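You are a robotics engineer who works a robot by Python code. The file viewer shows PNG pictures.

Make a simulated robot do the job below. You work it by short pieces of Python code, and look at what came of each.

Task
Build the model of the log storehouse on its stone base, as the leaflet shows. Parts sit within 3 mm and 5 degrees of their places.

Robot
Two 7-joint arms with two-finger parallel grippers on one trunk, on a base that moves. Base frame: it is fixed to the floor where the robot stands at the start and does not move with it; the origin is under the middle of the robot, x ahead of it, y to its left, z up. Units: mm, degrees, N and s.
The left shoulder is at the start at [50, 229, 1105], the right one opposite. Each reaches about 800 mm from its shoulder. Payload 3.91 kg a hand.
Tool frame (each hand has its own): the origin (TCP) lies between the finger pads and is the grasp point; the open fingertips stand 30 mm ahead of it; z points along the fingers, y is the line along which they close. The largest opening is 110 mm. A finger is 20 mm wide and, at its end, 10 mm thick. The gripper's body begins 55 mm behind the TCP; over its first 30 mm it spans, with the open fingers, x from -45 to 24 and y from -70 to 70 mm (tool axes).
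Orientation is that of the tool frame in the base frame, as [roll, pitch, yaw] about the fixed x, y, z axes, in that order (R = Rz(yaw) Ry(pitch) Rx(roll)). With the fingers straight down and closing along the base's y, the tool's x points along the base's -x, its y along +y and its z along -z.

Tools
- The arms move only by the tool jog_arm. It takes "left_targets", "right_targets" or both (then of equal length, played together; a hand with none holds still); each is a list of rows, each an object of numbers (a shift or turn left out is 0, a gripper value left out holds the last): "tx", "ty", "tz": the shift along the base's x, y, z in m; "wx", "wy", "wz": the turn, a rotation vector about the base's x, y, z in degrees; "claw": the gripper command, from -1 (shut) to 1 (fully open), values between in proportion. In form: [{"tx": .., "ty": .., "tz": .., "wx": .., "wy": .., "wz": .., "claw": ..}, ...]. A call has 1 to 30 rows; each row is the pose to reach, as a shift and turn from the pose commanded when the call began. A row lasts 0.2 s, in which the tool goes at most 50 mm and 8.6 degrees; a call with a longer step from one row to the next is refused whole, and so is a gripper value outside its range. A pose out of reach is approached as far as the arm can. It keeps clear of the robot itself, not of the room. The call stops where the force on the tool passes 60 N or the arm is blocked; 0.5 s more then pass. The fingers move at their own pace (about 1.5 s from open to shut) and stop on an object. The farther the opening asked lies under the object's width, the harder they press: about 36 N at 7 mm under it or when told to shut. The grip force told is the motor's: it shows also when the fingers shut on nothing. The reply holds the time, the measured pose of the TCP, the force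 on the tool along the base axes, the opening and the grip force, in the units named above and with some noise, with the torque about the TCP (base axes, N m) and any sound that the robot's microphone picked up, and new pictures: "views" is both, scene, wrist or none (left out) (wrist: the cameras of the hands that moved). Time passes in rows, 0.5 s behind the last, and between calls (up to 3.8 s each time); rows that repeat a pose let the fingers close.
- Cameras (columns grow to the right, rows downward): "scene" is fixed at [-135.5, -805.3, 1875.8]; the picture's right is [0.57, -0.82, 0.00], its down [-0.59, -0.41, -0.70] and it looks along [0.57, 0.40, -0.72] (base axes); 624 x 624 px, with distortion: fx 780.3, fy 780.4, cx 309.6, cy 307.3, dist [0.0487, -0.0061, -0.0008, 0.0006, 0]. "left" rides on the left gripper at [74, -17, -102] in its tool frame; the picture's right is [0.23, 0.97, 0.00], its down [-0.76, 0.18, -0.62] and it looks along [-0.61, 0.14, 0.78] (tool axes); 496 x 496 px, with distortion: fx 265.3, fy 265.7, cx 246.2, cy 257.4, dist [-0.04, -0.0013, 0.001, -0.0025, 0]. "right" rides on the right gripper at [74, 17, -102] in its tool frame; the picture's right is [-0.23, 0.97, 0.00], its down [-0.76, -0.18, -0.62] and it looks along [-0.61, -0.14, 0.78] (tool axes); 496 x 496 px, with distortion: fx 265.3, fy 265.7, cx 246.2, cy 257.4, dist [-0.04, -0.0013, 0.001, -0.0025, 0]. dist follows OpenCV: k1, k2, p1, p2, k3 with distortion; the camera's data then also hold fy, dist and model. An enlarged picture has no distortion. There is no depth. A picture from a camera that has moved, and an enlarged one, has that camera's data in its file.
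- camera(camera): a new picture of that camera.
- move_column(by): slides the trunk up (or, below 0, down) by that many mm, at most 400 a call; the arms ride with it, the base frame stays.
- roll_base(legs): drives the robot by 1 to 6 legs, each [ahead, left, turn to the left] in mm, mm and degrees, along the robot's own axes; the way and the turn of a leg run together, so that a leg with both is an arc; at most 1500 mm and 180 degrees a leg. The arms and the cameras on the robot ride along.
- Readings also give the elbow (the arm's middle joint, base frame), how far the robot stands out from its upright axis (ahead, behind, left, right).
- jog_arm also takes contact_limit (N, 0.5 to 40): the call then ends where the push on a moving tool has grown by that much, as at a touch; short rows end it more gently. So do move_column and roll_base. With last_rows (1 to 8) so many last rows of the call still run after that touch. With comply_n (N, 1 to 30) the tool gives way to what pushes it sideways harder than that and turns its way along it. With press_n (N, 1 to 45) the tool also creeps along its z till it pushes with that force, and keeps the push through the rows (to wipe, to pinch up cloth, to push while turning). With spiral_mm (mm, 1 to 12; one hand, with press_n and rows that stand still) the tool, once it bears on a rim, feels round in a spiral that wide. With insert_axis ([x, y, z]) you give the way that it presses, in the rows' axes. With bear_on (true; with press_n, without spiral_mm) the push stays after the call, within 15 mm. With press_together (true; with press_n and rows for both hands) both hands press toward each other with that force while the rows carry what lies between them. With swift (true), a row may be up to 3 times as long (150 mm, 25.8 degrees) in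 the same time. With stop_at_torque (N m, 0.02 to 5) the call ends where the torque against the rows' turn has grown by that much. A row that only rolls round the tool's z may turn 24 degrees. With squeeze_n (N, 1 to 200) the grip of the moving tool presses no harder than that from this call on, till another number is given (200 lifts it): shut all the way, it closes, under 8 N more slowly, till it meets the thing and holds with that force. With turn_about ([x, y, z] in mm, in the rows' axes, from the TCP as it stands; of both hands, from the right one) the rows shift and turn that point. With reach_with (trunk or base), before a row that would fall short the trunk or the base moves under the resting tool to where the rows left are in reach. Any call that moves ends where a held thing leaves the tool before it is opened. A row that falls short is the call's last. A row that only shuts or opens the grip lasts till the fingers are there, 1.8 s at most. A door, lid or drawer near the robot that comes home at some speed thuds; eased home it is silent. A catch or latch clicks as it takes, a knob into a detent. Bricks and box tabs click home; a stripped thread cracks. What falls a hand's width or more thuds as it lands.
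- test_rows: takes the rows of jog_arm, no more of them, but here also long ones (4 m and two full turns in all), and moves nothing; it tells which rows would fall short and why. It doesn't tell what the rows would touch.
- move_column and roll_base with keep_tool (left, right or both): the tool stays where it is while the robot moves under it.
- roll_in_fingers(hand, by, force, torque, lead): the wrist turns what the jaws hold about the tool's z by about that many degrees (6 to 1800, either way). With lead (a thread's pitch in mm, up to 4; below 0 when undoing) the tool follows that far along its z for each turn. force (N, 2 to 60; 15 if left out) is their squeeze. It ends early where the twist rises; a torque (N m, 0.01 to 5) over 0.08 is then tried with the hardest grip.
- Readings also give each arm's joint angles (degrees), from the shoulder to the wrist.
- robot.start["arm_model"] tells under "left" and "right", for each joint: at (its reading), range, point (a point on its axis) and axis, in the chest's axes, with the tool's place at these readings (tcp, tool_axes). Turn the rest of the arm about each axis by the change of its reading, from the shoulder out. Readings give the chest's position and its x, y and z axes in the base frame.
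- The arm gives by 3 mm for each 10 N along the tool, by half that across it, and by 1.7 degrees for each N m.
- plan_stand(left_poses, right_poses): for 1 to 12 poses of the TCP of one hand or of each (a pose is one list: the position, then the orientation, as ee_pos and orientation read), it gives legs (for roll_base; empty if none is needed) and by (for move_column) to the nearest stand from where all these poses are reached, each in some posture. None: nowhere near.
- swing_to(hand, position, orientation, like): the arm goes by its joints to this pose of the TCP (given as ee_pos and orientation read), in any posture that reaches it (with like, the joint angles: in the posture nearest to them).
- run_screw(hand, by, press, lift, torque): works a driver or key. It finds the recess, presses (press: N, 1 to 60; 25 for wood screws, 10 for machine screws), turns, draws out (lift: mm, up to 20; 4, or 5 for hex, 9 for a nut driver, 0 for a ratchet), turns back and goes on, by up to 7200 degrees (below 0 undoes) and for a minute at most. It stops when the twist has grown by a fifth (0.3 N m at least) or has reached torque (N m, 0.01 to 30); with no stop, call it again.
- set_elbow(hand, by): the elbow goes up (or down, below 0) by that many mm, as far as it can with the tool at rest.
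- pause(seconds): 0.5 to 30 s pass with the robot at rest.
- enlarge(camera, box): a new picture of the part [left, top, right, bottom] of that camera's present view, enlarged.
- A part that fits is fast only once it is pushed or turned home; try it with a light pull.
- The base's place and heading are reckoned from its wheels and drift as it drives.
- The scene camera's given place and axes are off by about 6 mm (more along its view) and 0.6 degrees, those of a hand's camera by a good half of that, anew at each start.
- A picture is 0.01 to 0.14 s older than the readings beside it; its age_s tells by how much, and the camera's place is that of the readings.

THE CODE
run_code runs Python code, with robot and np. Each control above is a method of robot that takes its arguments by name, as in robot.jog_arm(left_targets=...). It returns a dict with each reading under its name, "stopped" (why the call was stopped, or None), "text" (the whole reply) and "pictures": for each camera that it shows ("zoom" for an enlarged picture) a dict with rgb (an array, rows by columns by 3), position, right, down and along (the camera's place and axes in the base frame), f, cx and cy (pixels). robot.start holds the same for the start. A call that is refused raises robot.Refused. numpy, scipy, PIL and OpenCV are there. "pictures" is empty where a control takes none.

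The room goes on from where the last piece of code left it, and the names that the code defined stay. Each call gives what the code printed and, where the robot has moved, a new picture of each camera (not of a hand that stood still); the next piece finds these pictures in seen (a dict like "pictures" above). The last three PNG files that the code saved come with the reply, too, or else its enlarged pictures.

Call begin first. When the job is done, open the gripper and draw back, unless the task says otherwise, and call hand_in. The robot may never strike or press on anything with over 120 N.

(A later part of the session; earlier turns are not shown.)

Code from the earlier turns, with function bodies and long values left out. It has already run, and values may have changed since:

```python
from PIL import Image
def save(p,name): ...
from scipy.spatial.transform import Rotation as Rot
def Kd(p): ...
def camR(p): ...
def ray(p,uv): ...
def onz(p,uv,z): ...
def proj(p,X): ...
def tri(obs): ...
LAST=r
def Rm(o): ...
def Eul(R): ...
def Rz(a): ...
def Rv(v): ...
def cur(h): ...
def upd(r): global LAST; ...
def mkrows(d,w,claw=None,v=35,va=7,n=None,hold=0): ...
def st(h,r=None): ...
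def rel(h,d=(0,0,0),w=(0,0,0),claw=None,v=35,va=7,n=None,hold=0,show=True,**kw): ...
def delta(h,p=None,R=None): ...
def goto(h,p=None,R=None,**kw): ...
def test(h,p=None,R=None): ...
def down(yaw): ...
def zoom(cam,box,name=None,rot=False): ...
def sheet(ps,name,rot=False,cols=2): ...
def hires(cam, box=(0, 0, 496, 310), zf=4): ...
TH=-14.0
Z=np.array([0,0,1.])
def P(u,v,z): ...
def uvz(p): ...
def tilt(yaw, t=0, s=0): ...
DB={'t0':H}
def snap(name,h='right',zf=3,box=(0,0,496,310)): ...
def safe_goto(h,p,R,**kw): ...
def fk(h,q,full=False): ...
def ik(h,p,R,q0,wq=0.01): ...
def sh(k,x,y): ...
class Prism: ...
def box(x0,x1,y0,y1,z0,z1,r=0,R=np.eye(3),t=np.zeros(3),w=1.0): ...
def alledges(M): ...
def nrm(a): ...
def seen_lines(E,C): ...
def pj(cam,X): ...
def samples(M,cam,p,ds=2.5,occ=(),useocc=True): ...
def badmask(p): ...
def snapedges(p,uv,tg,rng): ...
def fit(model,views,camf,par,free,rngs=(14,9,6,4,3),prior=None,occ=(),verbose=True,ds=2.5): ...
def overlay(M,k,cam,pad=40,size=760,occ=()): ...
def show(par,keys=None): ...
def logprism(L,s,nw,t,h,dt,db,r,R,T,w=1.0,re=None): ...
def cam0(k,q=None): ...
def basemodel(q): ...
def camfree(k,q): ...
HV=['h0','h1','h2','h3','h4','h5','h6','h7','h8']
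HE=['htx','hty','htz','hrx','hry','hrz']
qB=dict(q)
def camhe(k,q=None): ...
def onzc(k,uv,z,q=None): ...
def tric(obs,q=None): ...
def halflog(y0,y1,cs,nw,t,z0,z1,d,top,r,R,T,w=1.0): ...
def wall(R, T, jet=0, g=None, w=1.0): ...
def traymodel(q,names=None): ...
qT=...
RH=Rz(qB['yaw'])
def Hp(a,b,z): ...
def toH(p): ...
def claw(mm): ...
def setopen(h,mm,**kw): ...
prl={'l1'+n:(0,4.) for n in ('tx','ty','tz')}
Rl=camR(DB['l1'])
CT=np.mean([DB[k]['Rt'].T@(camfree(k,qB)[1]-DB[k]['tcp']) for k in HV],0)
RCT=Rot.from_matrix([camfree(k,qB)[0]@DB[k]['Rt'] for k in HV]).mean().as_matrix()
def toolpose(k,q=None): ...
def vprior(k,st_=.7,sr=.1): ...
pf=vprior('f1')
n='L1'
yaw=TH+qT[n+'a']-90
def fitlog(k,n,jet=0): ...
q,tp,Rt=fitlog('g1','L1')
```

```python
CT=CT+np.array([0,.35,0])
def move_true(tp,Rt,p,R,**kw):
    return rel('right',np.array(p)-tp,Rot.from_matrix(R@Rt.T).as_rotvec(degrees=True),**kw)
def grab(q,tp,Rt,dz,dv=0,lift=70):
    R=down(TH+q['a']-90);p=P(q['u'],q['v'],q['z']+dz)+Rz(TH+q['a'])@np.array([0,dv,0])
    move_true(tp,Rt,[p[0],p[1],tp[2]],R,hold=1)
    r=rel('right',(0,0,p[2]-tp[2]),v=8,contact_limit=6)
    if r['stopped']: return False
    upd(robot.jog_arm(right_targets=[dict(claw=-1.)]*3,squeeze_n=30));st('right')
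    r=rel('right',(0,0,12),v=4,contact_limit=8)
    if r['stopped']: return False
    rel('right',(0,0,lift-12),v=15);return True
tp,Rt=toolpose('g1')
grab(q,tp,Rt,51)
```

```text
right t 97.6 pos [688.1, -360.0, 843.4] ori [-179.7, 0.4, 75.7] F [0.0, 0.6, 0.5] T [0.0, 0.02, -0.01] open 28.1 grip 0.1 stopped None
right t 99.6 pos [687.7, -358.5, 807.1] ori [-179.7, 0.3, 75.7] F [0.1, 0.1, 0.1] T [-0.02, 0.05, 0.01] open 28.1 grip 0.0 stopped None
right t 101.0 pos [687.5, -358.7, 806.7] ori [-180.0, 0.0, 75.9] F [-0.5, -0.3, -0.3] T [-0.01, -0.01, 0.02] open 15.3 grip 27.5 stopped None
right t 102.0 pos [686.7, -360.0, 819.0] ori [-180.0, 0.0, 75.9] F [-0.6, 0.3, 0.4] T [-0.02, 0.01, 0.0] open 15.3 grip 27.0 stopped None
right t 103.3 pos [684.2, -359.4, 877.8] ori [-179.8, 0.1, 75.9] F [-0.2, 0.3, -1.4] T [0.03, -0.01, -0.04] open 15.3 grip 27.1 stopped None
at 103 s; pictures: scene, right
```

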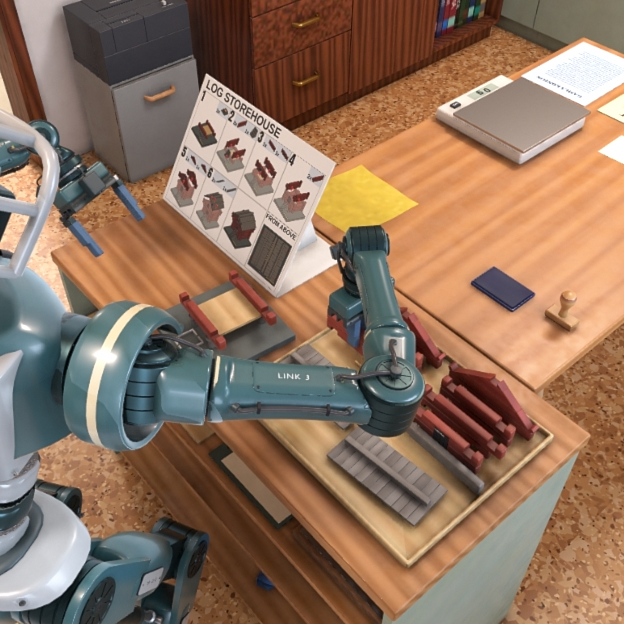

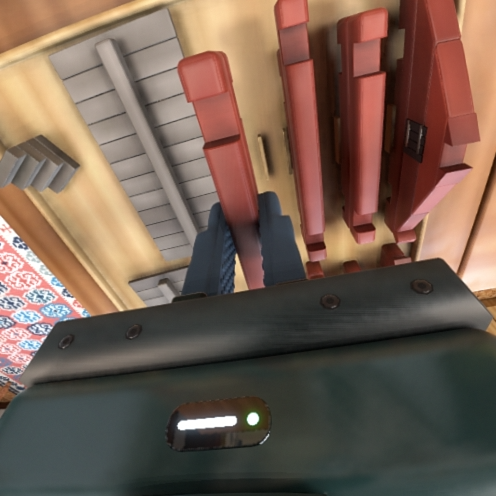

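```python
BASE=basemodel(qB)
PLACED={}   # name -> (maker, R, T) in base frame
def placedmodel():
    M=list(BASE)
    for mk,R,T in PLACED.values(): M+=mk(R,T)
    return M
def gripocc(tp,Rt,o):
    M=[]
    for s in (-1,1):
        y=sorted([s*o/2,s*(o/2+11.5)]);M.append(box(-11,11,y[0],y[1],0,31.5,0,Rt,tp))
        y=sorted([s*o/2,s*(o/2+19)]);M.append(box(-11.5,11.5,y[0],y[1],-55,4,0,Rt,tp))
    return M
D6=['pa','pb','pz','pra','prb','prz']
def ppose(q,Rn,Tn): return RH@Rv([q['pra'],q['prb'],q['prz']])@RH.T@Rn,Tn+RH@np.array([q['pa'],q['pb'],q['pz']])
def lbox(pts,pad=14):
    p=robot.camera(camera='left')['pictures']['left'];uv=proj(p,pts);lo=(uv.min(0)-pad).clip(0,490);hi=(uv.max(0)+pad).clip(10,496);hi[1]=min(hi[1],330)
    return tuple(int(x) for x in (*lo,*hi))
CUR={}
def measure(rngs=(12,7,4,3),pic=True,held=True,useleft=True):
    mk,Rn,Tn=CUR['mk'],CUR['Rn'],CUR['Tn']
    upd(robot.pause(seconds=0.8));DB['mr']=hires('right',(0,0,496,310),3)
    views=['mr']
    if useleft:
        DB['ml']=hires('left',lbox([Hp(a,b,z) for a in (-120,90) for b in (-100,100) for z in (-16,0)]+[Hp(a,b,CUR.get('ztop',110)) for a in (-90,80) for b in (-80,80)]),4);views.append('ml')
    pr=vprior('mr',1.5,.2);pr.update(vprior('ml',2.5,.3) if useleft else {})
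    q={k:0 for k in pr};q.update({k:v for k,v in CUR.get('ml',{}).items() if k in pr})
    S=placedmodel();tp,Rt=toolpose('mr');o=LAST['right_opening']
    Rp,Tp=(Rt@CUR['Rih'],tp+Rt@CUR['Tih']) if held else (CUR['Rp'],CUR['Tp'])
    occ=gripocc(tp,Rt,o)+mk(Rp,Tp)
    q=fit(lambda q:S,views,camhe,q,list(pr),rngs=(14,8,4),prior=pr,occ=occ,verbose=False,ds=3.5)
    tp,Rt=toolpose('mr',q);occ=gripocc(tp,Rt,o)
    if held: Rp,Tp=Rt@CUR['Rih'],tp+Rt@CUR['Tih']
    q.update(zip(D6,list(RH.T@(Tp-Tn))+list(RH.T@Rot.from_matrix(Rp@Rn.T).as_rotvec(degrees=True))))
    pp={k:2. for k in D6[:3]};pp.update({k:1. for k in D6[3:]})
    mod=lambda q:S+mk(*ppose(q,Rn,Tn))
    q=fit(lambda q:mk(*ppose(q,Rn,Tn)),views,camhe,q,D6,rngs=rngs,prior=pp,occ=occ+S,ds=2)
    CUR['ml']={k:q[k] for k in pr if k.startswith('ml')}
    Rp,Tp=ppose(q,Rn,Tn);CUR.update(Rp=Rp,Tp=Tp,tp=tp,Rt=Rt,q=q)
    if held: CUR.update(Rih=Rt.T@Rp,Tih=Rt.T@(Tp-tp))
    print('part - place:',np.array([q[k] for k in D6]),'sd',np.array([q['_sd'][k] for k in D6]),'inhand',CUR['Tih'],'tcp read-true',RH.T@(cur('right')[0]-tp))
    if pic: sheet([overlay(mod(q),k,camhe(k,q),size=900,occ=occ) if k=='mr' else overlay(mod(q),k,camhe(k,q),size=900,occ=occ).rotate(180) for k in views],'a.png')
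    return np.array([q[k] for k in D6])
def correct(off=(0,0,0),gain=1.,**kw):
    # move so that the held part comes to its place + off (house axes)
    Rw=CUR['Rn']@CUR['Rp'].T;Tt=CUR['Tn']+RH@np.array(off,float)
    p=Tt+Rw@(CUR['tp']-CUR['Tp'])
    return rel('right',(p-CUR['tp'])*gain,Rot.from_matrix(Rw).as_rotvec(degrees=True)*gain,**kw)
def setpart(name,mk,Rn,Tn,Rih,Tih,ztop=110):
    ml=CUR.get('ml',{});CUR.clear();CUR.update(name=name,mk=mk,Rn=Rn,Tn=Tn,Rih=Rih,Tih=np.array(Tih,float),ztop=ztop,ml=ml)
def hoverpose(dz):
    Rt=CUR['Rn']@CUR['Rih'].T;return CUR['Tn']+Z*dz-Rt@CUR['Tih'],Rt
# in hand: part x = tool y, part y = tool x, part z = -tool z
RIH=np.array([[0,1,0],[1,0,0],[0,0,-1.]])
setpart('S1R',lambda R,T:wall(R,T),RH@Rz(90),Hp(0,-55.1,26),RIH,(0,0,52))
p,R=hoverpose(80);print(p,Eul(R))
rel('right',(0,0,45),show=False)
goto('right',p,R,v=25,va=6)
goto('right',*hoverpose(36),v=15)
measure()
```

```text
[ 621.33 -145.71  924.64] [180.     0.   159.34]
right t 107.2 pos [623.1, -145.1, 926.5] ori [180.0, -0.1, 158.9] F [0.1, 0.3, -1.5] T [0.0, 0.01, 0.02] open 15.3 grip 27.5 stopped None
right t 108.5 pos [621.2, -145.7, 879.2] ori [-179.9, -0.1, 159.5] F [-0.1, 0.1, 0.3] T [0.04, 0.02, -0.04] open 15.3 grip 27.3 stopped None
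fit {'mr': (113, 0.2), 'ml': (236, 0.46)}
part - place: [ 0.41  0.37 35.2   0.12  0.08 -0.33] sd [0.04 0.05 0.05 0.07 0.05 0.04] inhand [-0.23  0.22 51.65] tcp read-true [-0.56 -0.34  0.01]
at 109 s; pictures: scene, right, a.png
```

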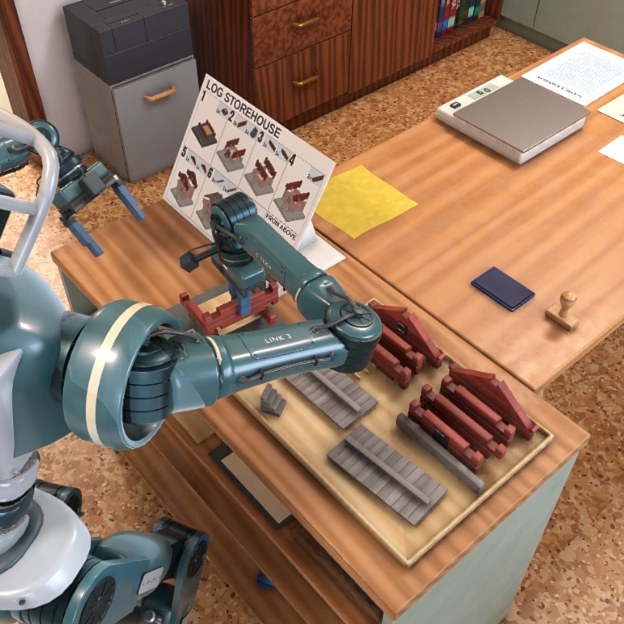

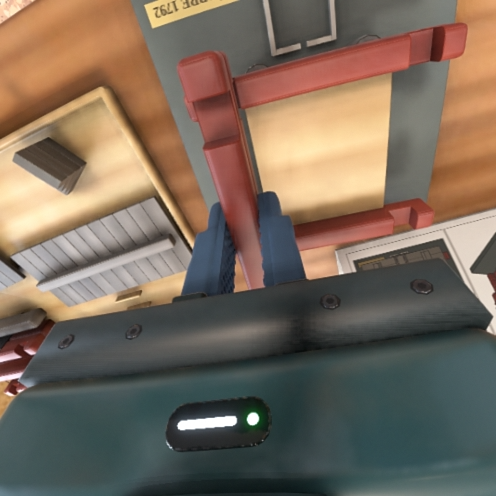

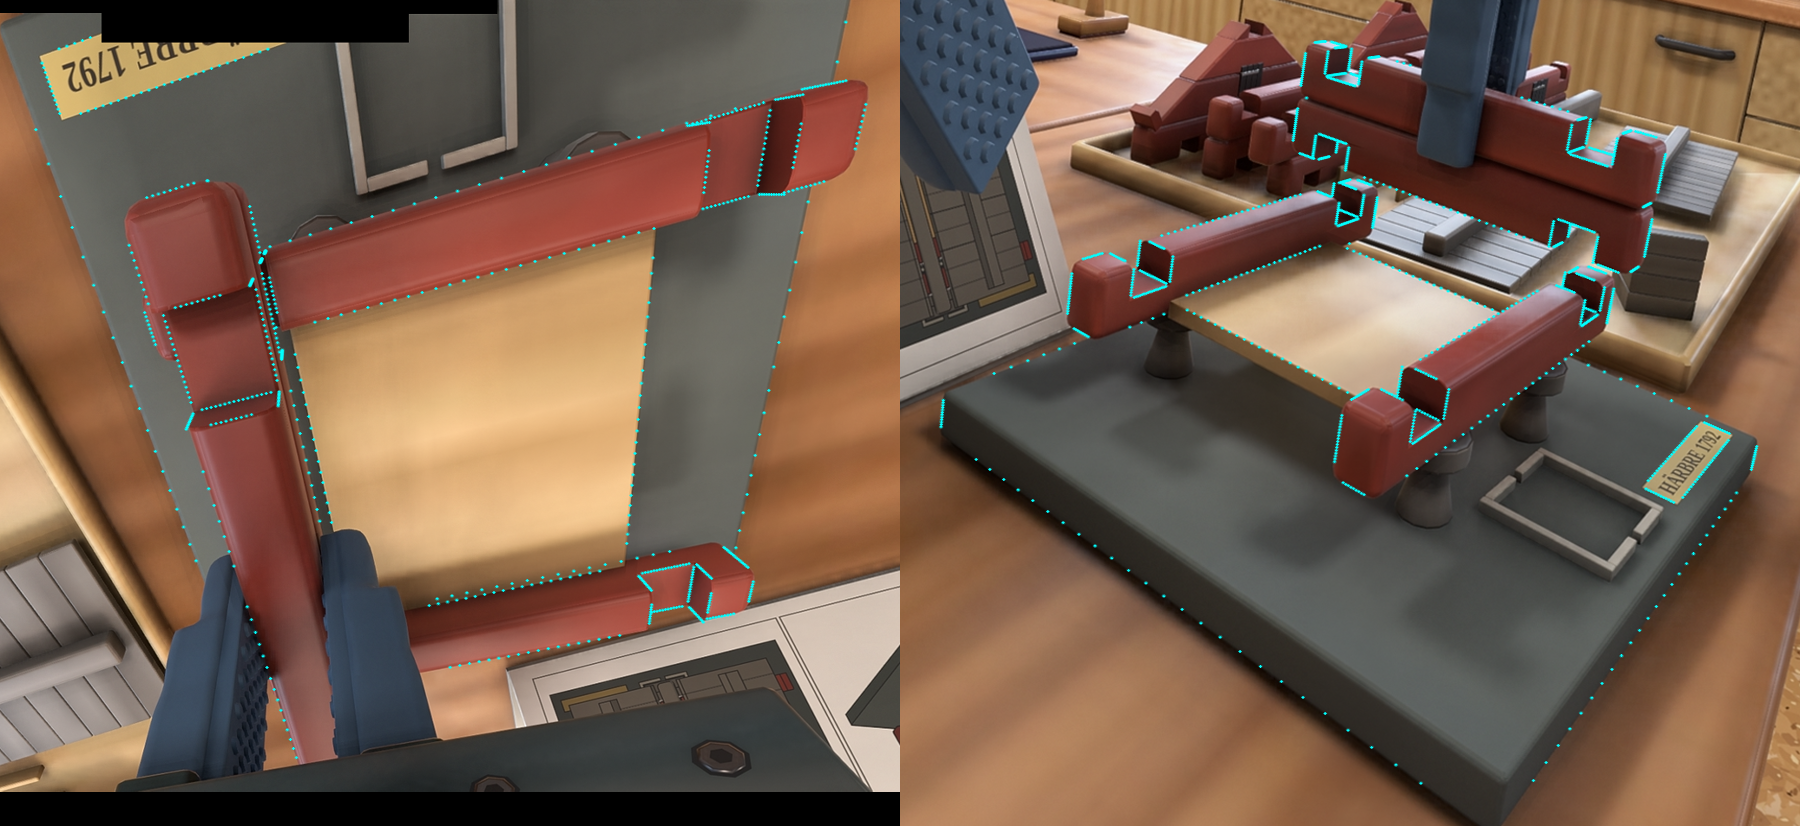

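```python
correct((0,0,16),v=5,contact_limit=4);e=measure()
```

```text
right t 110.5 pos [622.6, -146.0, 857.0] ori [179.5, 0.0, 159.8] F [1.0, 0.6, -1.4] T [0.06, 0.0, -0.09] open 15.3 grip 27.2 stopped None
fit {'mr': (111, 0.18), 'ml': (208, 0.45)}
part - place: [ 1.12 -0.51 13.48 -0.03 -0.28  0.09] sd [0.05 0.06 0.05 0.07 0.05 0.04] inhand [-0.26  0.24 51.66] tcp read-true [ 0.41  1.16 -0.97]
at 111 s; pictures: scene, right, a.png
```

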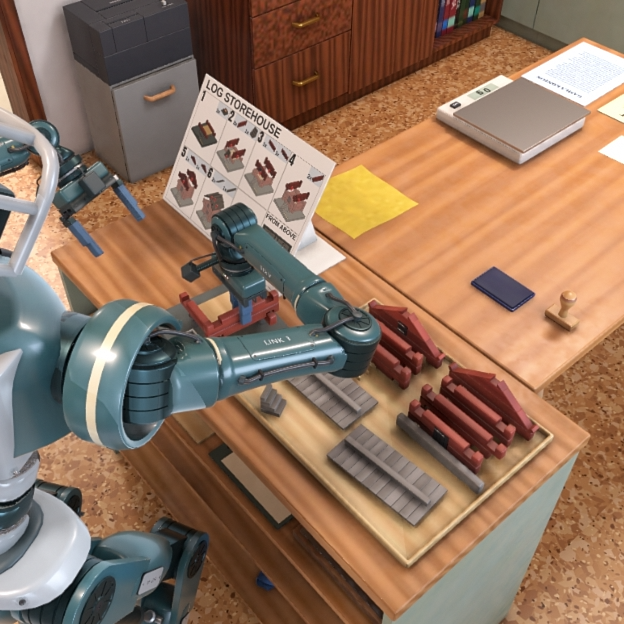

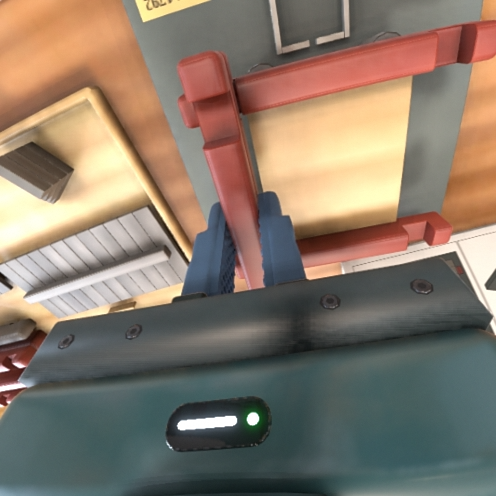

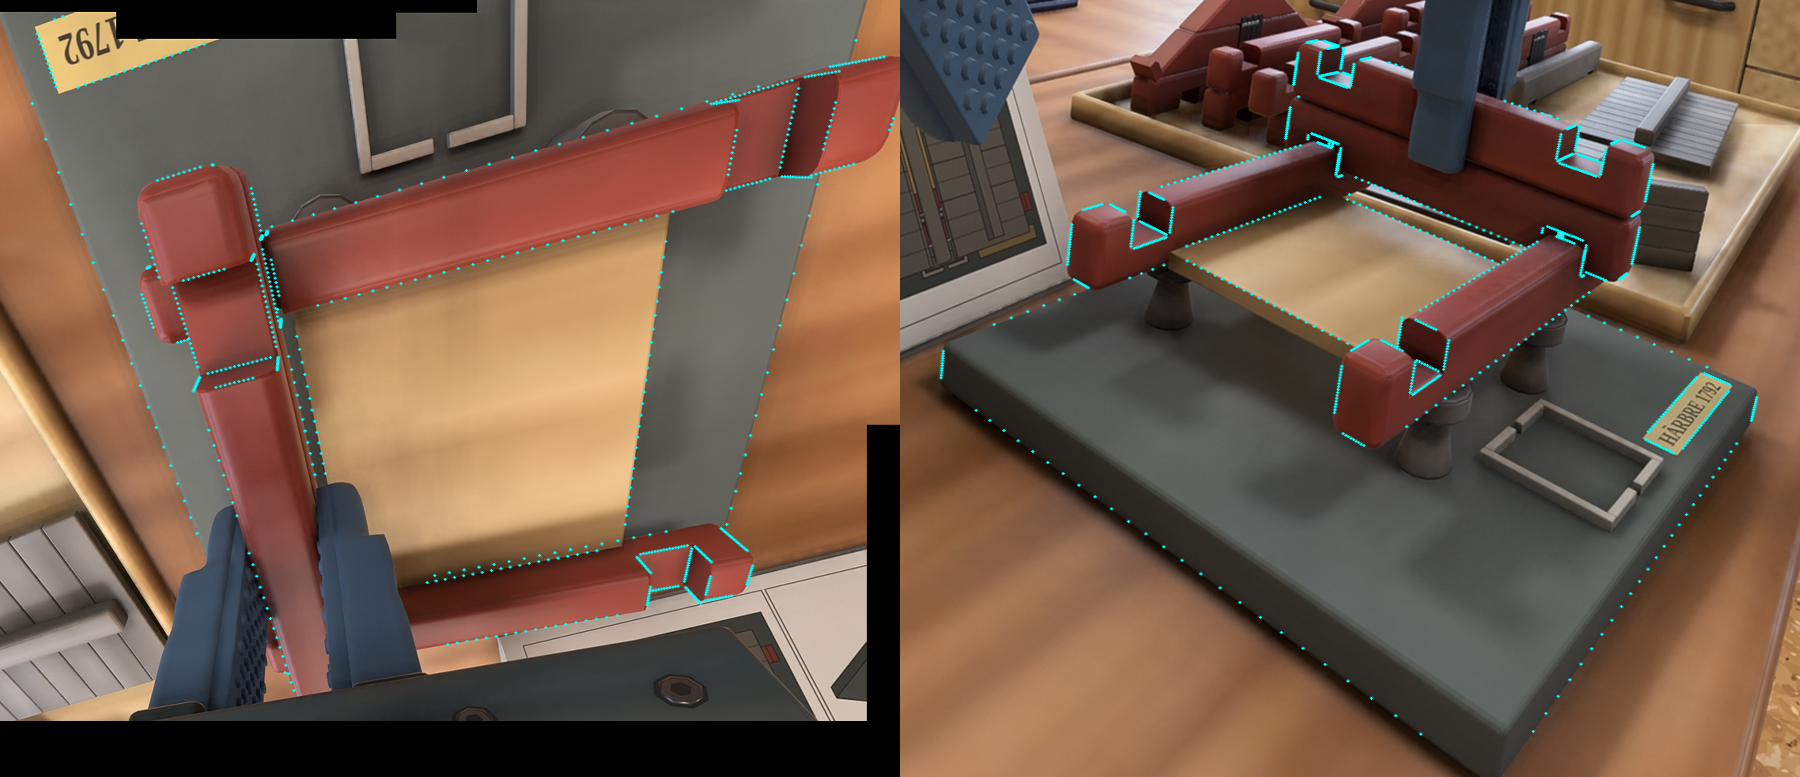

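```python
for i in range(2):
    correct((0,0,14),n=2,hold=1);print(LAST['right_joint angles'],LAST['chest position']);e=measure(pic=False)
```

```text
right t 112.0 pos [621.4, -146.2, 859.1] ori [-180.0, -0.2, 159.7] F [-0.4, -0.4, -0.7] T [0.04, 0.0, 0.0] open 15.3 grip 27.6 stopped None
[66.3, 43.9, -73.7, 105.2, -106.2, 93.7, -85.2] [145.2, -92.2, 1124.8]
fit {'mr': (111, 0.19), 'ml': (216, 0.4)}
part - place: [ 0.33 -0.08 15.1   0.21  0.08  0.09] sd [0.05 0.05 0.05 0.07 0.05 0.04] inhand [-0.29  0.26 51.66] tcp read-true [ 0.01 -0.14 -0.4 ]
right t 113.4 pos [620.1, -145.0, 859.9] ori [-180.0, 0.0, 159.7] F [0.4, -0.8, -0.1] T [-0.04, -0.02, -0.03] open 15.3 grip 27.5 stopped None
[66.3, 43.9, -73.7, 105.5, -106.3, 93.8, -84.9] [145.3, -92.2, 1124.8]
fit {'mr': (111, 0.21), 'ml': (213, 0.4)}
part - place: [-0.62 -0.56 14.96  0.09  0.02  0.11] sd [0.05 0.06 0.05 0.07 0.05 0.05] inhand [-0.24  0.25 51.67] tcp read-true [-0.71  1.12  0.63]
at 114 s; pictures: scene, 354_zoom.png, 355_zoom.png, 356_zoom.png
```

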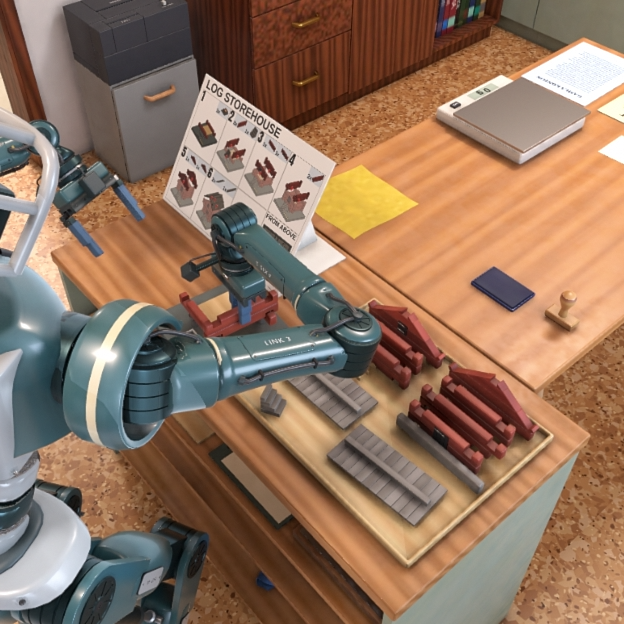

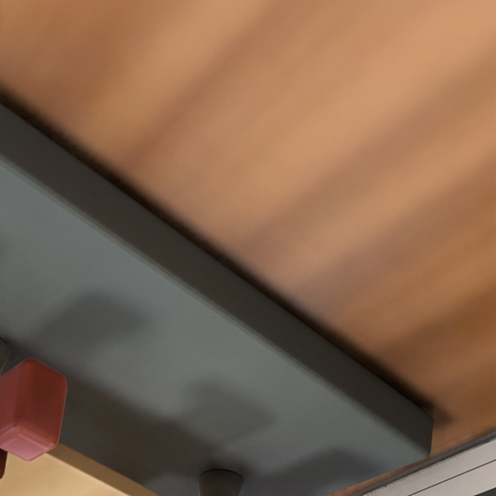

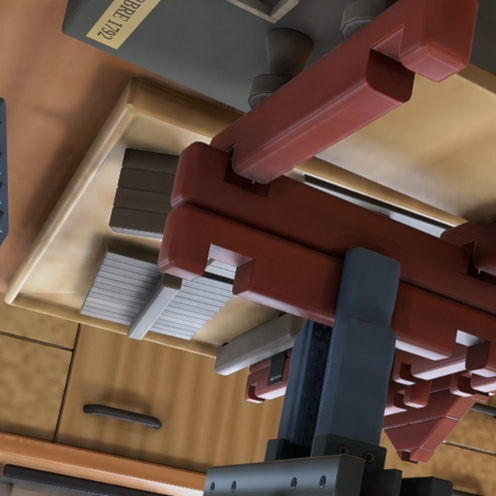

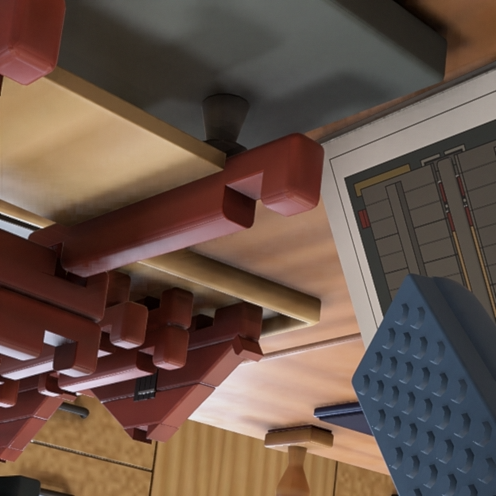

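```python
def hrel(d,w=(0,0,0),**kw): return rel('right',RH@np.array(d,float),RH@np.array(w,float),**kw)
r=hrel((0.4,0.3,-6),n=6,contact_limit=3);print(r['text'][:300]);e=measure()
```

```text
right t 115.8 pos [620.9, -144.5, 853.3] ori [-180.0, -0.3, 159.7] F [-0.1, -0.1, 0.3] T [0.0, -0.03, 0.03] open 15.3 grip 27.4 stopped None
clock: 115.8
left_ee_pos: [591.5, 133.3, 936.9]
left_orientation: [-179.8, 41.7, 95.0]
left_force: [0.5, -0.5, 0.0]
left_torque: [-0.01, 0.02, -0.02]
left_opening: 109.9
left_finger_force: 0.2
left_joint angles: [68.1, 38.3, -65.8, 87.2, -72.4, 76.3, 121.1]
left_elbow: [309.2, 380.9, 1038.0]
right_e
fit {'mr': (106, 0.22), 'ml': (181, 0.39)}
part - place: [-0.64  0.37  8.63  0.06  0.15  0.07] sd [0.05 0.06 0.06 0.08 0.06 0.05] inhand [-0.23  0.15 51.64] tcp read-true [-0.19  0.81  0.18]
at 117 s; pictures: scene, right, a.png
```

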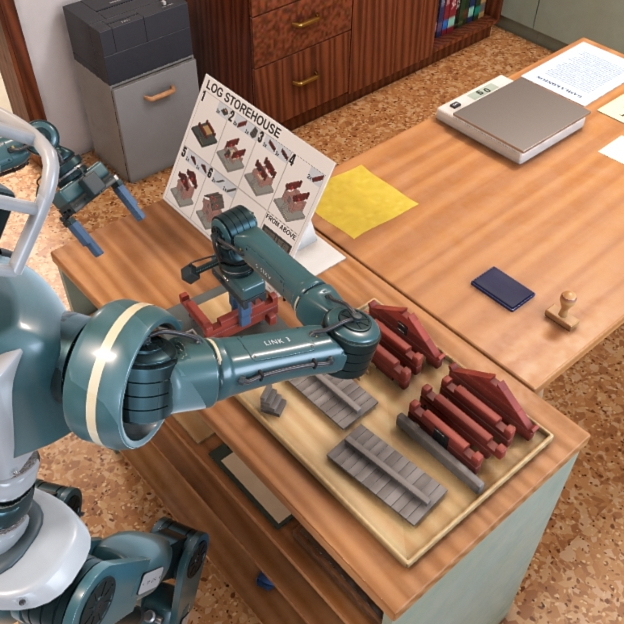

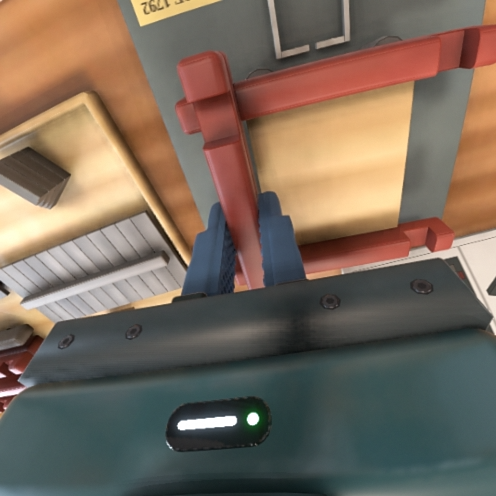

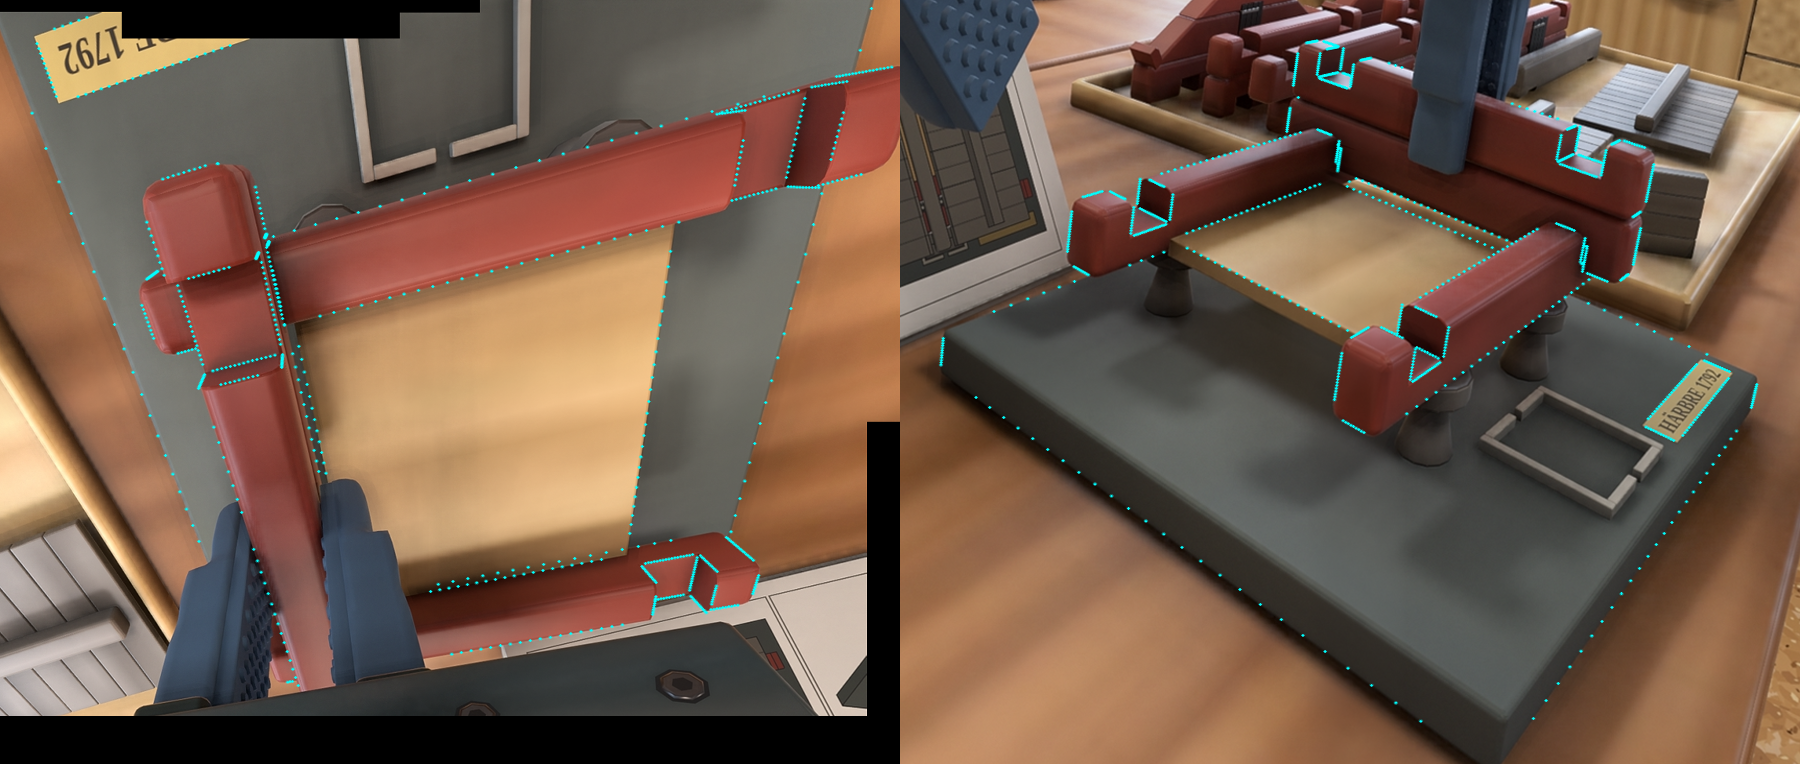

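```python
r=hrel((0.5,-0.3,-10),n=10,contact_limit=4);e=measure();print(LAST['right_mean force'])
```

```text
right t 119.5 pos [620.3, -146.4, 844.1] ori [-180.0, -0.3, 159.7] F [0.0, -0.3, -0.1] T [-0.02, -0.02, 0.02] open 15.3 grip 27.9 stopped stopped in row 10 (right hand): the force on the tool changed by as much as was asked; the commanded pose now lies on the row's line, as far along as the tool got
fit {'mr': (107, 0.49), 'ml': (148, 0.59)}
part - place: [-0.01 -2.17 -0.28 -2.29  0.08 -0.07] sd [0.07 0.07 0.08 0.09 0.07 0.05] inhand [-0.21 -1.66 51.77] tcp read-true [-0.64 -0.46 -0.03]
[-0.03, -0.15, 0.67]
at 120 s; pictures: scene, right, a.png
```

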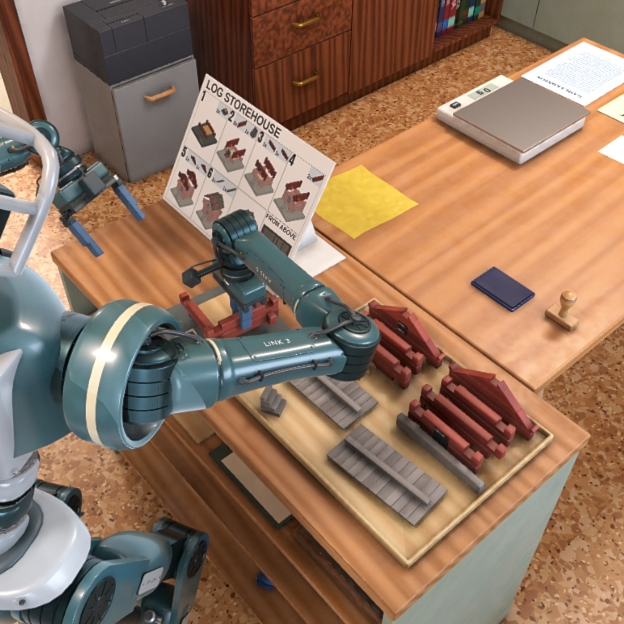

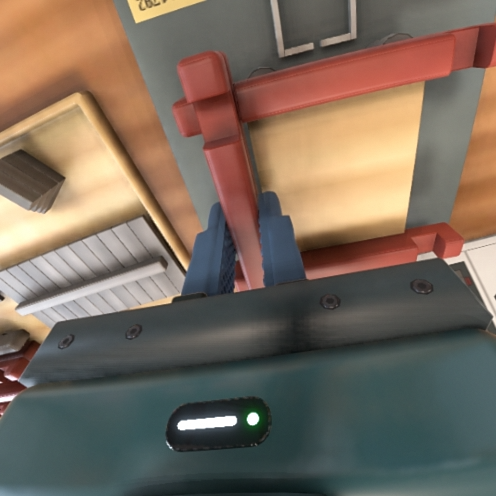

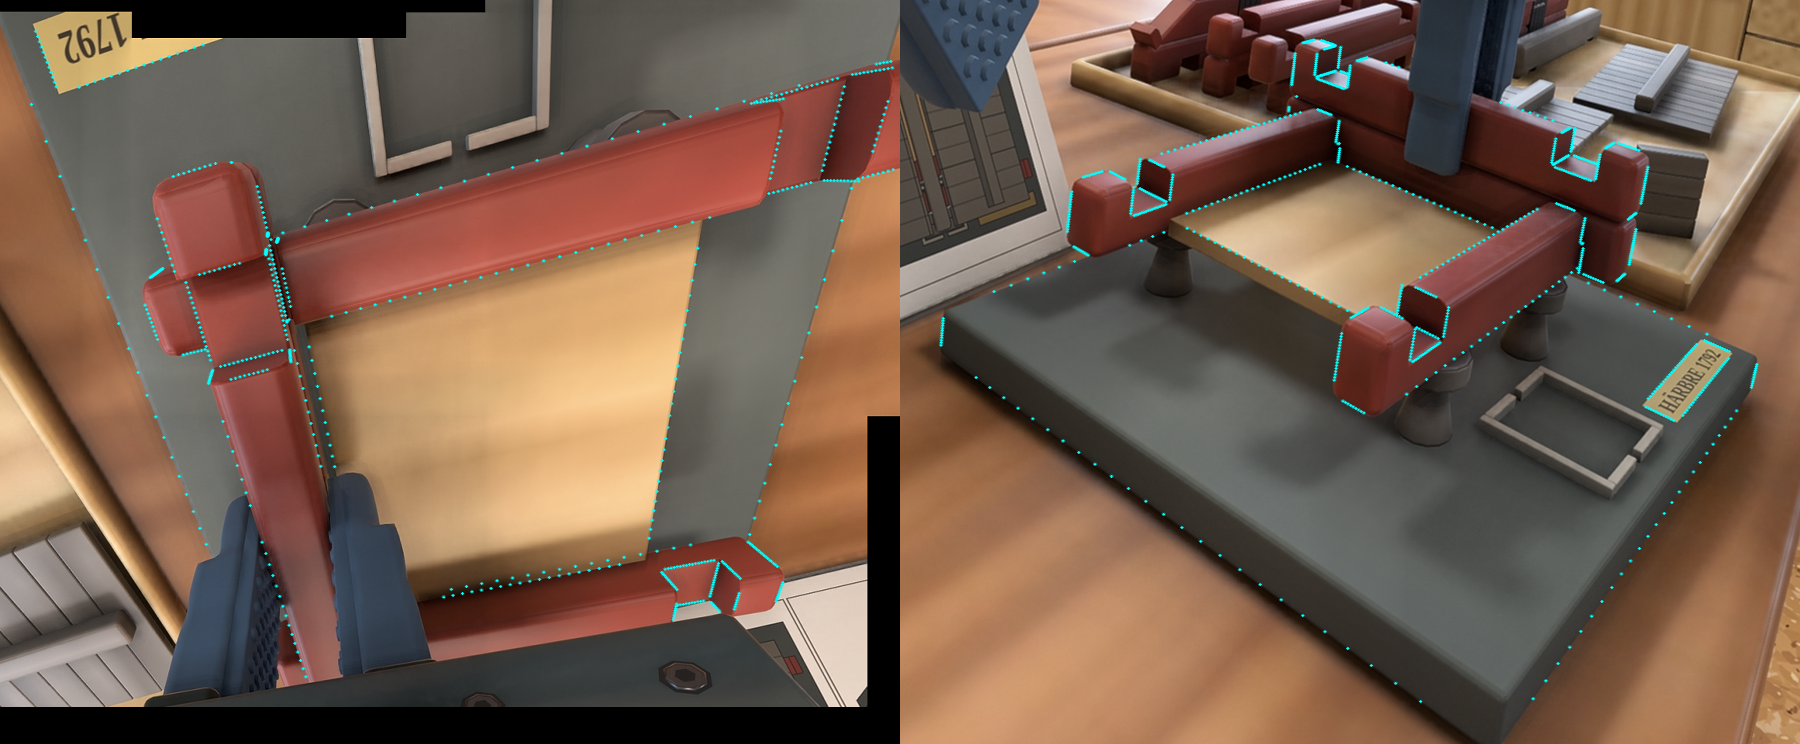

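```python
def release(mm=30,up=45):
    setopen('right',mm)
    r=rel('right',(0,0,up),v=8,contact_limit=5);return r
def measure_free(rngs=(6,4,3)):
    CUR['Rp'],CUR['Tp']=CUR['Rn'],CUR['Tn']
    e=measure(rngs=rngs,held=False);return e
def keep(): PLACED[CUR['name']]=(CUR['mk'],CUR['Rp'],CUR['Tp'])
release(30,60);measure_free()
```

```text
right t 121.1 pos [620.3, -146.3, 844.1] ori [-180.0, -0.3, 159.7] F [-0.7, 0.1, -0.4] T [0.0, -0.01, 0.02] open 30.2 grip 0.0 stopped None
right t 124.0 pos [618.8, -145.0, 904.3] ori [-180.0, -0.3, 159.7] F [-0.3, 0.1, 0.2] T [0.0, 0.01, 0.0] open 30.2 grip 0.0 stopped None
fit {'mr': (206, 0.27), 'ml': (163, 0.33)}
part - place: [ 0.07 -0.55 -0.38 -0.27 -0.   -0.  ] sd [0.05 0.05 0.06 0.09 0.05 0.03] inhand [-0.21 -1.66 51.77] tcp read-true [-0.71 -0.59 -0.65]
at 125 s; pictures: scene, right, a.png
```

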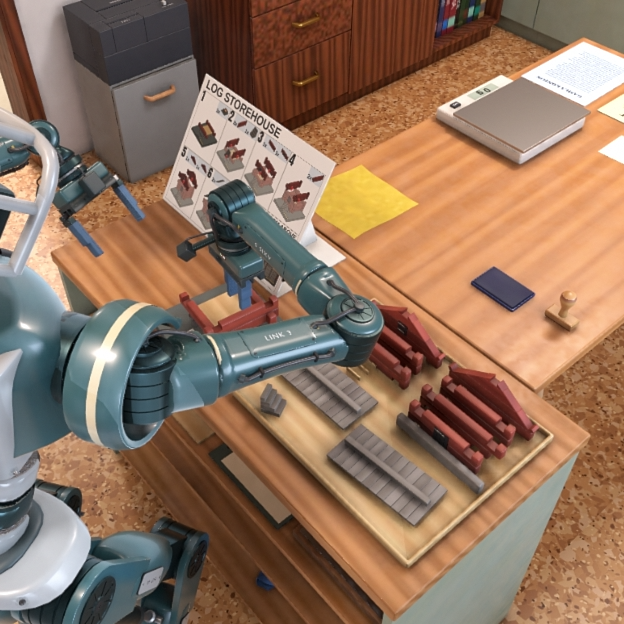

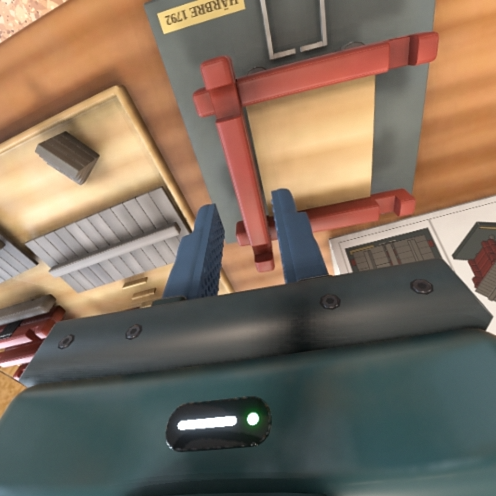

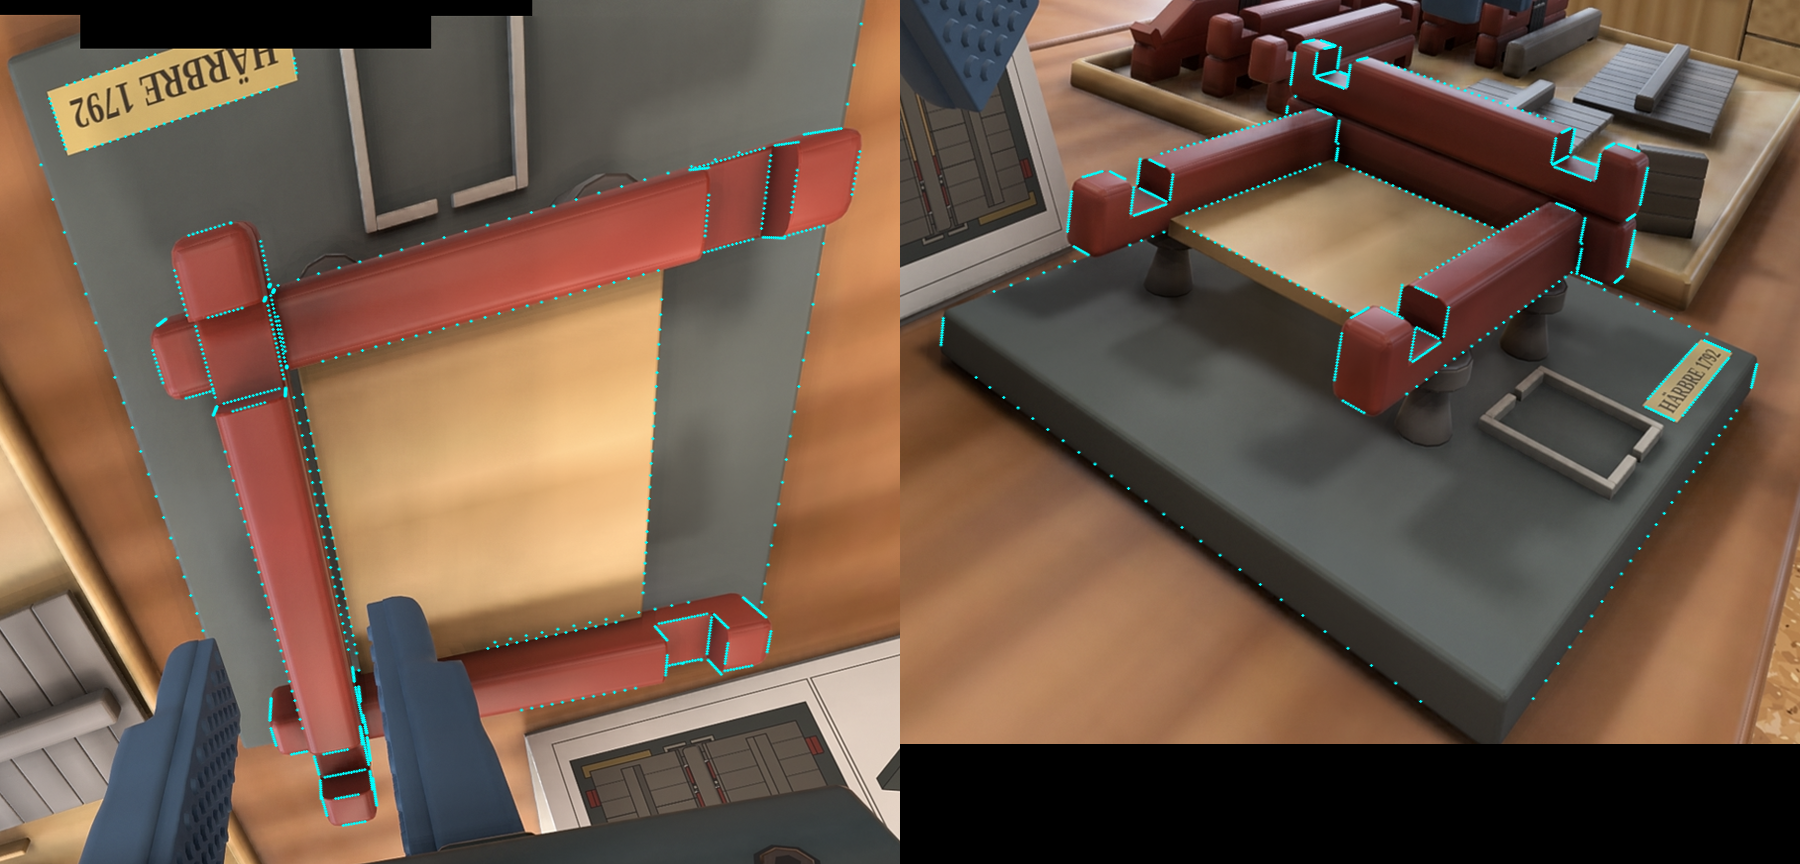

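```python
keep()
for o in [[('t1',(1200,550)),('t0',(737,816)),('t5',(1077,790))],[('t1',(1210,495)),('t0',(767,817))],[('t1',(1172,77)),('t5',(1343,615))]]:
    X,e=tric(o,qT);print(uvz(X),e)
print(uvz(onzc('t1',(1135,562),uvz(tric([('t1',(1200,550)),('t0',(737,816)),('t5',(1077,790))],qT)[0])[2],qT)))
Image.fromarray(DB['t0']['rgb']).crop((560,680,940,830)).resize((1520,600),Image.BICUBIC).save('a.png')
```

```text
[ 885.79 -191.02  833.03] [0.1, 0.2, 0.2]
[ 885.39 -175.24  834.  ] [0.3, 0.3]
[880.49 -86.75 784.66] [7.1, 7.1]
[ 868.31 -190.28  833.03]
at 125 s; pictures: a.png
```

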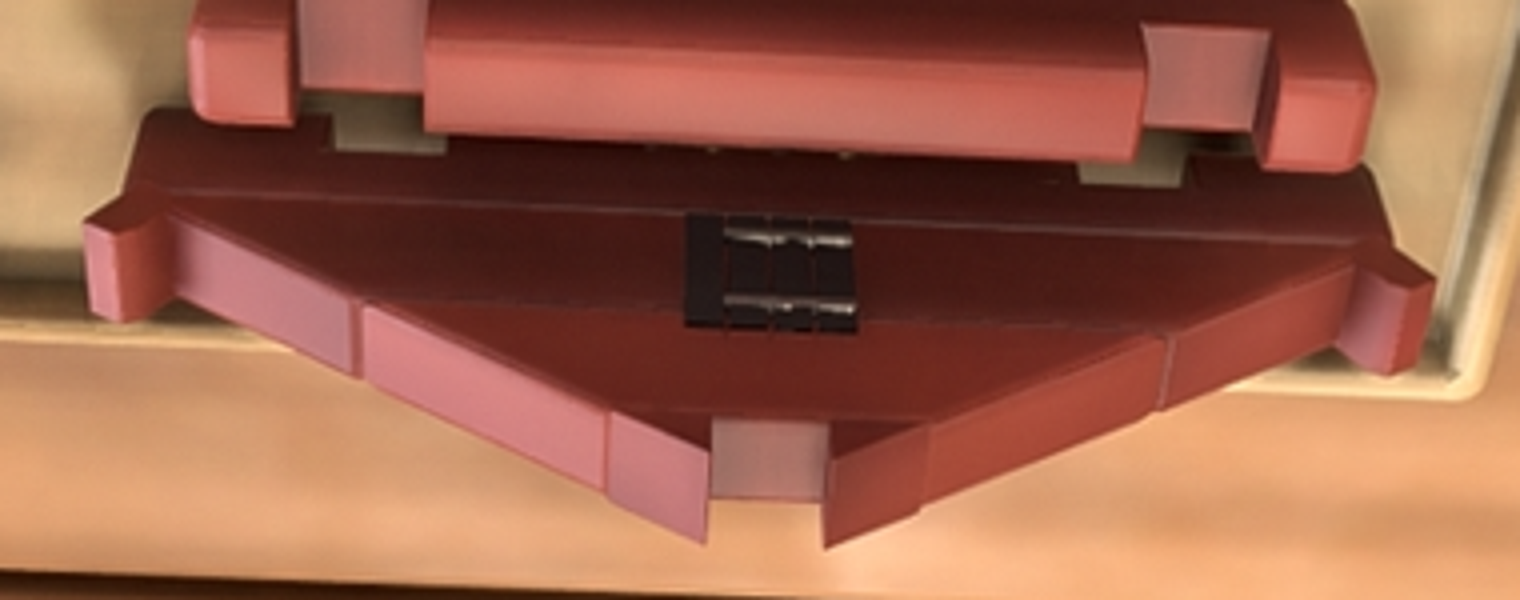

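```python
tp,Rt=toolpose('f1');R,C,f,cx,cy=camhe('f1')
for uv in [(806,608),(852,606),(872,669),(900,669),(915,735),(935,785),(955,830),(843,860)]:
    v=Rt.T@R.T@np.array([(uv[0]-cx)/f,(uv[1]-cy)/f,1]);print(uv,CT+v*(9.5-CT[0])/v[0])
```

```text
(806, 608) [ 9.5  15.51 32.74]
(852, 606) [ 9.5  24.43 29.  ]
(872, 669) [ 9.5  24.76  3.64]
(900, 669) [ 9.5  29.16  1.75]
(915, 735) [  9.5   28.06 -17.39]
(935, 785) [  9.5   28.46 -29.37]
(955, 830) [  9.5   29.   -38.53]
(843, 860) [  9.5   14.9  -40.35]
at 125 s; pictures: none, as the robot has not moved
```

```python
def approach(n,jet=0,dv=0,op=24,yawoff=-90):
    yaw=TH+qT[n+'a']+yawoff
    z=max(cur('right')[0][2],930)
    goto('right',[*cur('right')[0][:2],z],show=False)
    goto('right',P(qT[n+'u'],qT[n+'v']+dv,z),down(yaw),claw=claw(op),show=False)
    goto('right',P(qT[n+'u'],qT[n+'v']+dv,754+48+46),down(yaw),v=20)
    snap('g1');return fitlog('g1',n,jet)
q,tp,Rt=approach('L3')
```

```text
right t 130.0 pos [770.7, -380.8, 847.1] ori [-180.0, -0.4, 75.8] F [-0.4, 0.2, 0.1] T [0.03, 0.01, 0.0] open 24.4 grip 0.0 stopped None
g1 tcp uvz [ 839.79 -182.87  847.5 ] ori [180.   -0.4  75.8] cam in tool [  73.95   17.57 -100.69] chest [145.2, -92.1, 1124.8]
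fit {'g1': (174, 0.15)}
{'u': 837.25, 'v': -183.21, 'a': -0.5, 'z': 754.39}
tool [ 839.95 -183.49  847.35] [-179.91   -0.17   75.72]
at 131 s; pictures: scene, right, a.png
```

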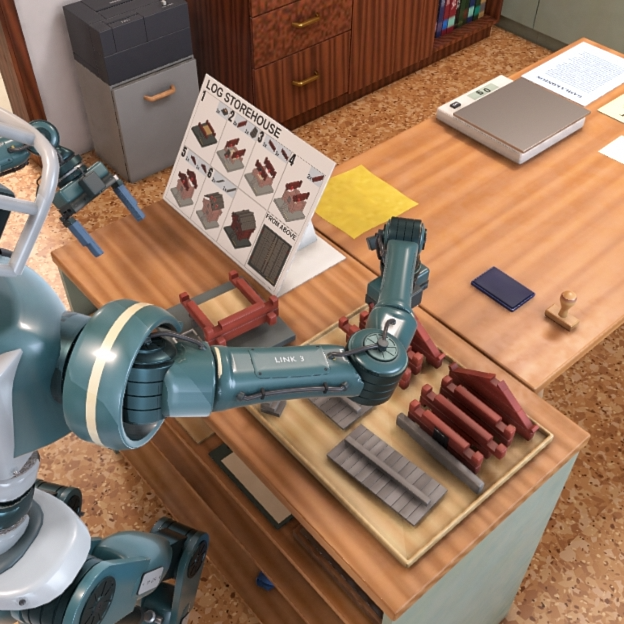

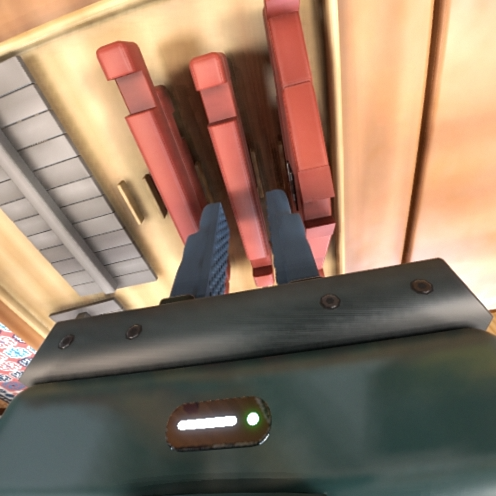

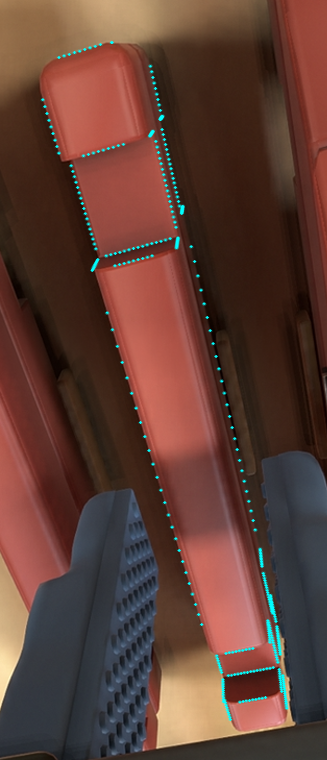

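```python
ok=grab(q,tp,Rt,51,lift=120)
if ok:
    setpart('S1L',lambda R,T:wall(R,T),RH@Rz(90),Hp(0.05,55.1-0.3,25.7),RIH,(0,0,52))
    goto('right',*hoverpose(90),v=25,va=6)
    goto('right',*hoverpose(36),v=15)
    measure()
```

```text
right t 131.2 pos [767.2, -380.0, 847.7] ori [180.0, -0.3, 75.1] F [-0.4, 0.2, 0.9] T [-0.01, -0.03, 0.03] open 24.4 grip 0.0 stopped None
right t 133.3 pos [766.9, -378.6, 805.8] ori [-179.9, -0.2, 75.2] F [0.0, 0.3, -0.9] T [0.02, -0.01, 0.02] open 24.4 grip 0.1 stopped None
right t 134.4 pos [766.8, -378.6, 805.7] ori [-179.9, -0.2, 75.2] F [0.1, 0.2, -0.3] T [0.0, -0.01, 0.02] open 15.4 grip 28.6 stopped None
right t 135.4 pos [768.0, -379.4, 816.8] ori [180.0, -0.3, 75.2] F [-0.7, -0.9, -1.1] T [0.03, 0.07, 0.01] open 15.4 grip 28.6 stopped None
right t 137.3 pos [768.0, -378.1, 926.1] ori [-179.9, -0.2, 75.2] F [-0.5, -0.7, -1.1] T [0.01, 0.0, 0.01] open 15.4 grip 28.3 stopped None
right t 140.8 pos [659.4, -41.6, 932.6] ori [-180.0, 0.2, 159.1] F [0.1, 0.9, -0.5] T [0.06, -0.01, 0.01] open 15.4 grip 28.4 stopped None
right t 141.9 pos [660.4, -41.6, 881.6] ori [179.9, 0.1, 159.8] F [-0.7, -0.5, 0.0] T [0.01, 0.02, 0.0] open 15.4 grip 28.1 stopped None
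fit {'mr': (112, 0.18), 'ml': (226, 0.38)}
part - place: [ 1.28 -1.13 38.39 -0.09 -0.35 -0.23] sd [0.04 0.05 0.04 0.07 0.04 0.03] inhand [-0.05  0.05 50.67] tcp read-true [-1.25  2.3   0.51]
at 143 s; pictures: scene, right, a.png
```

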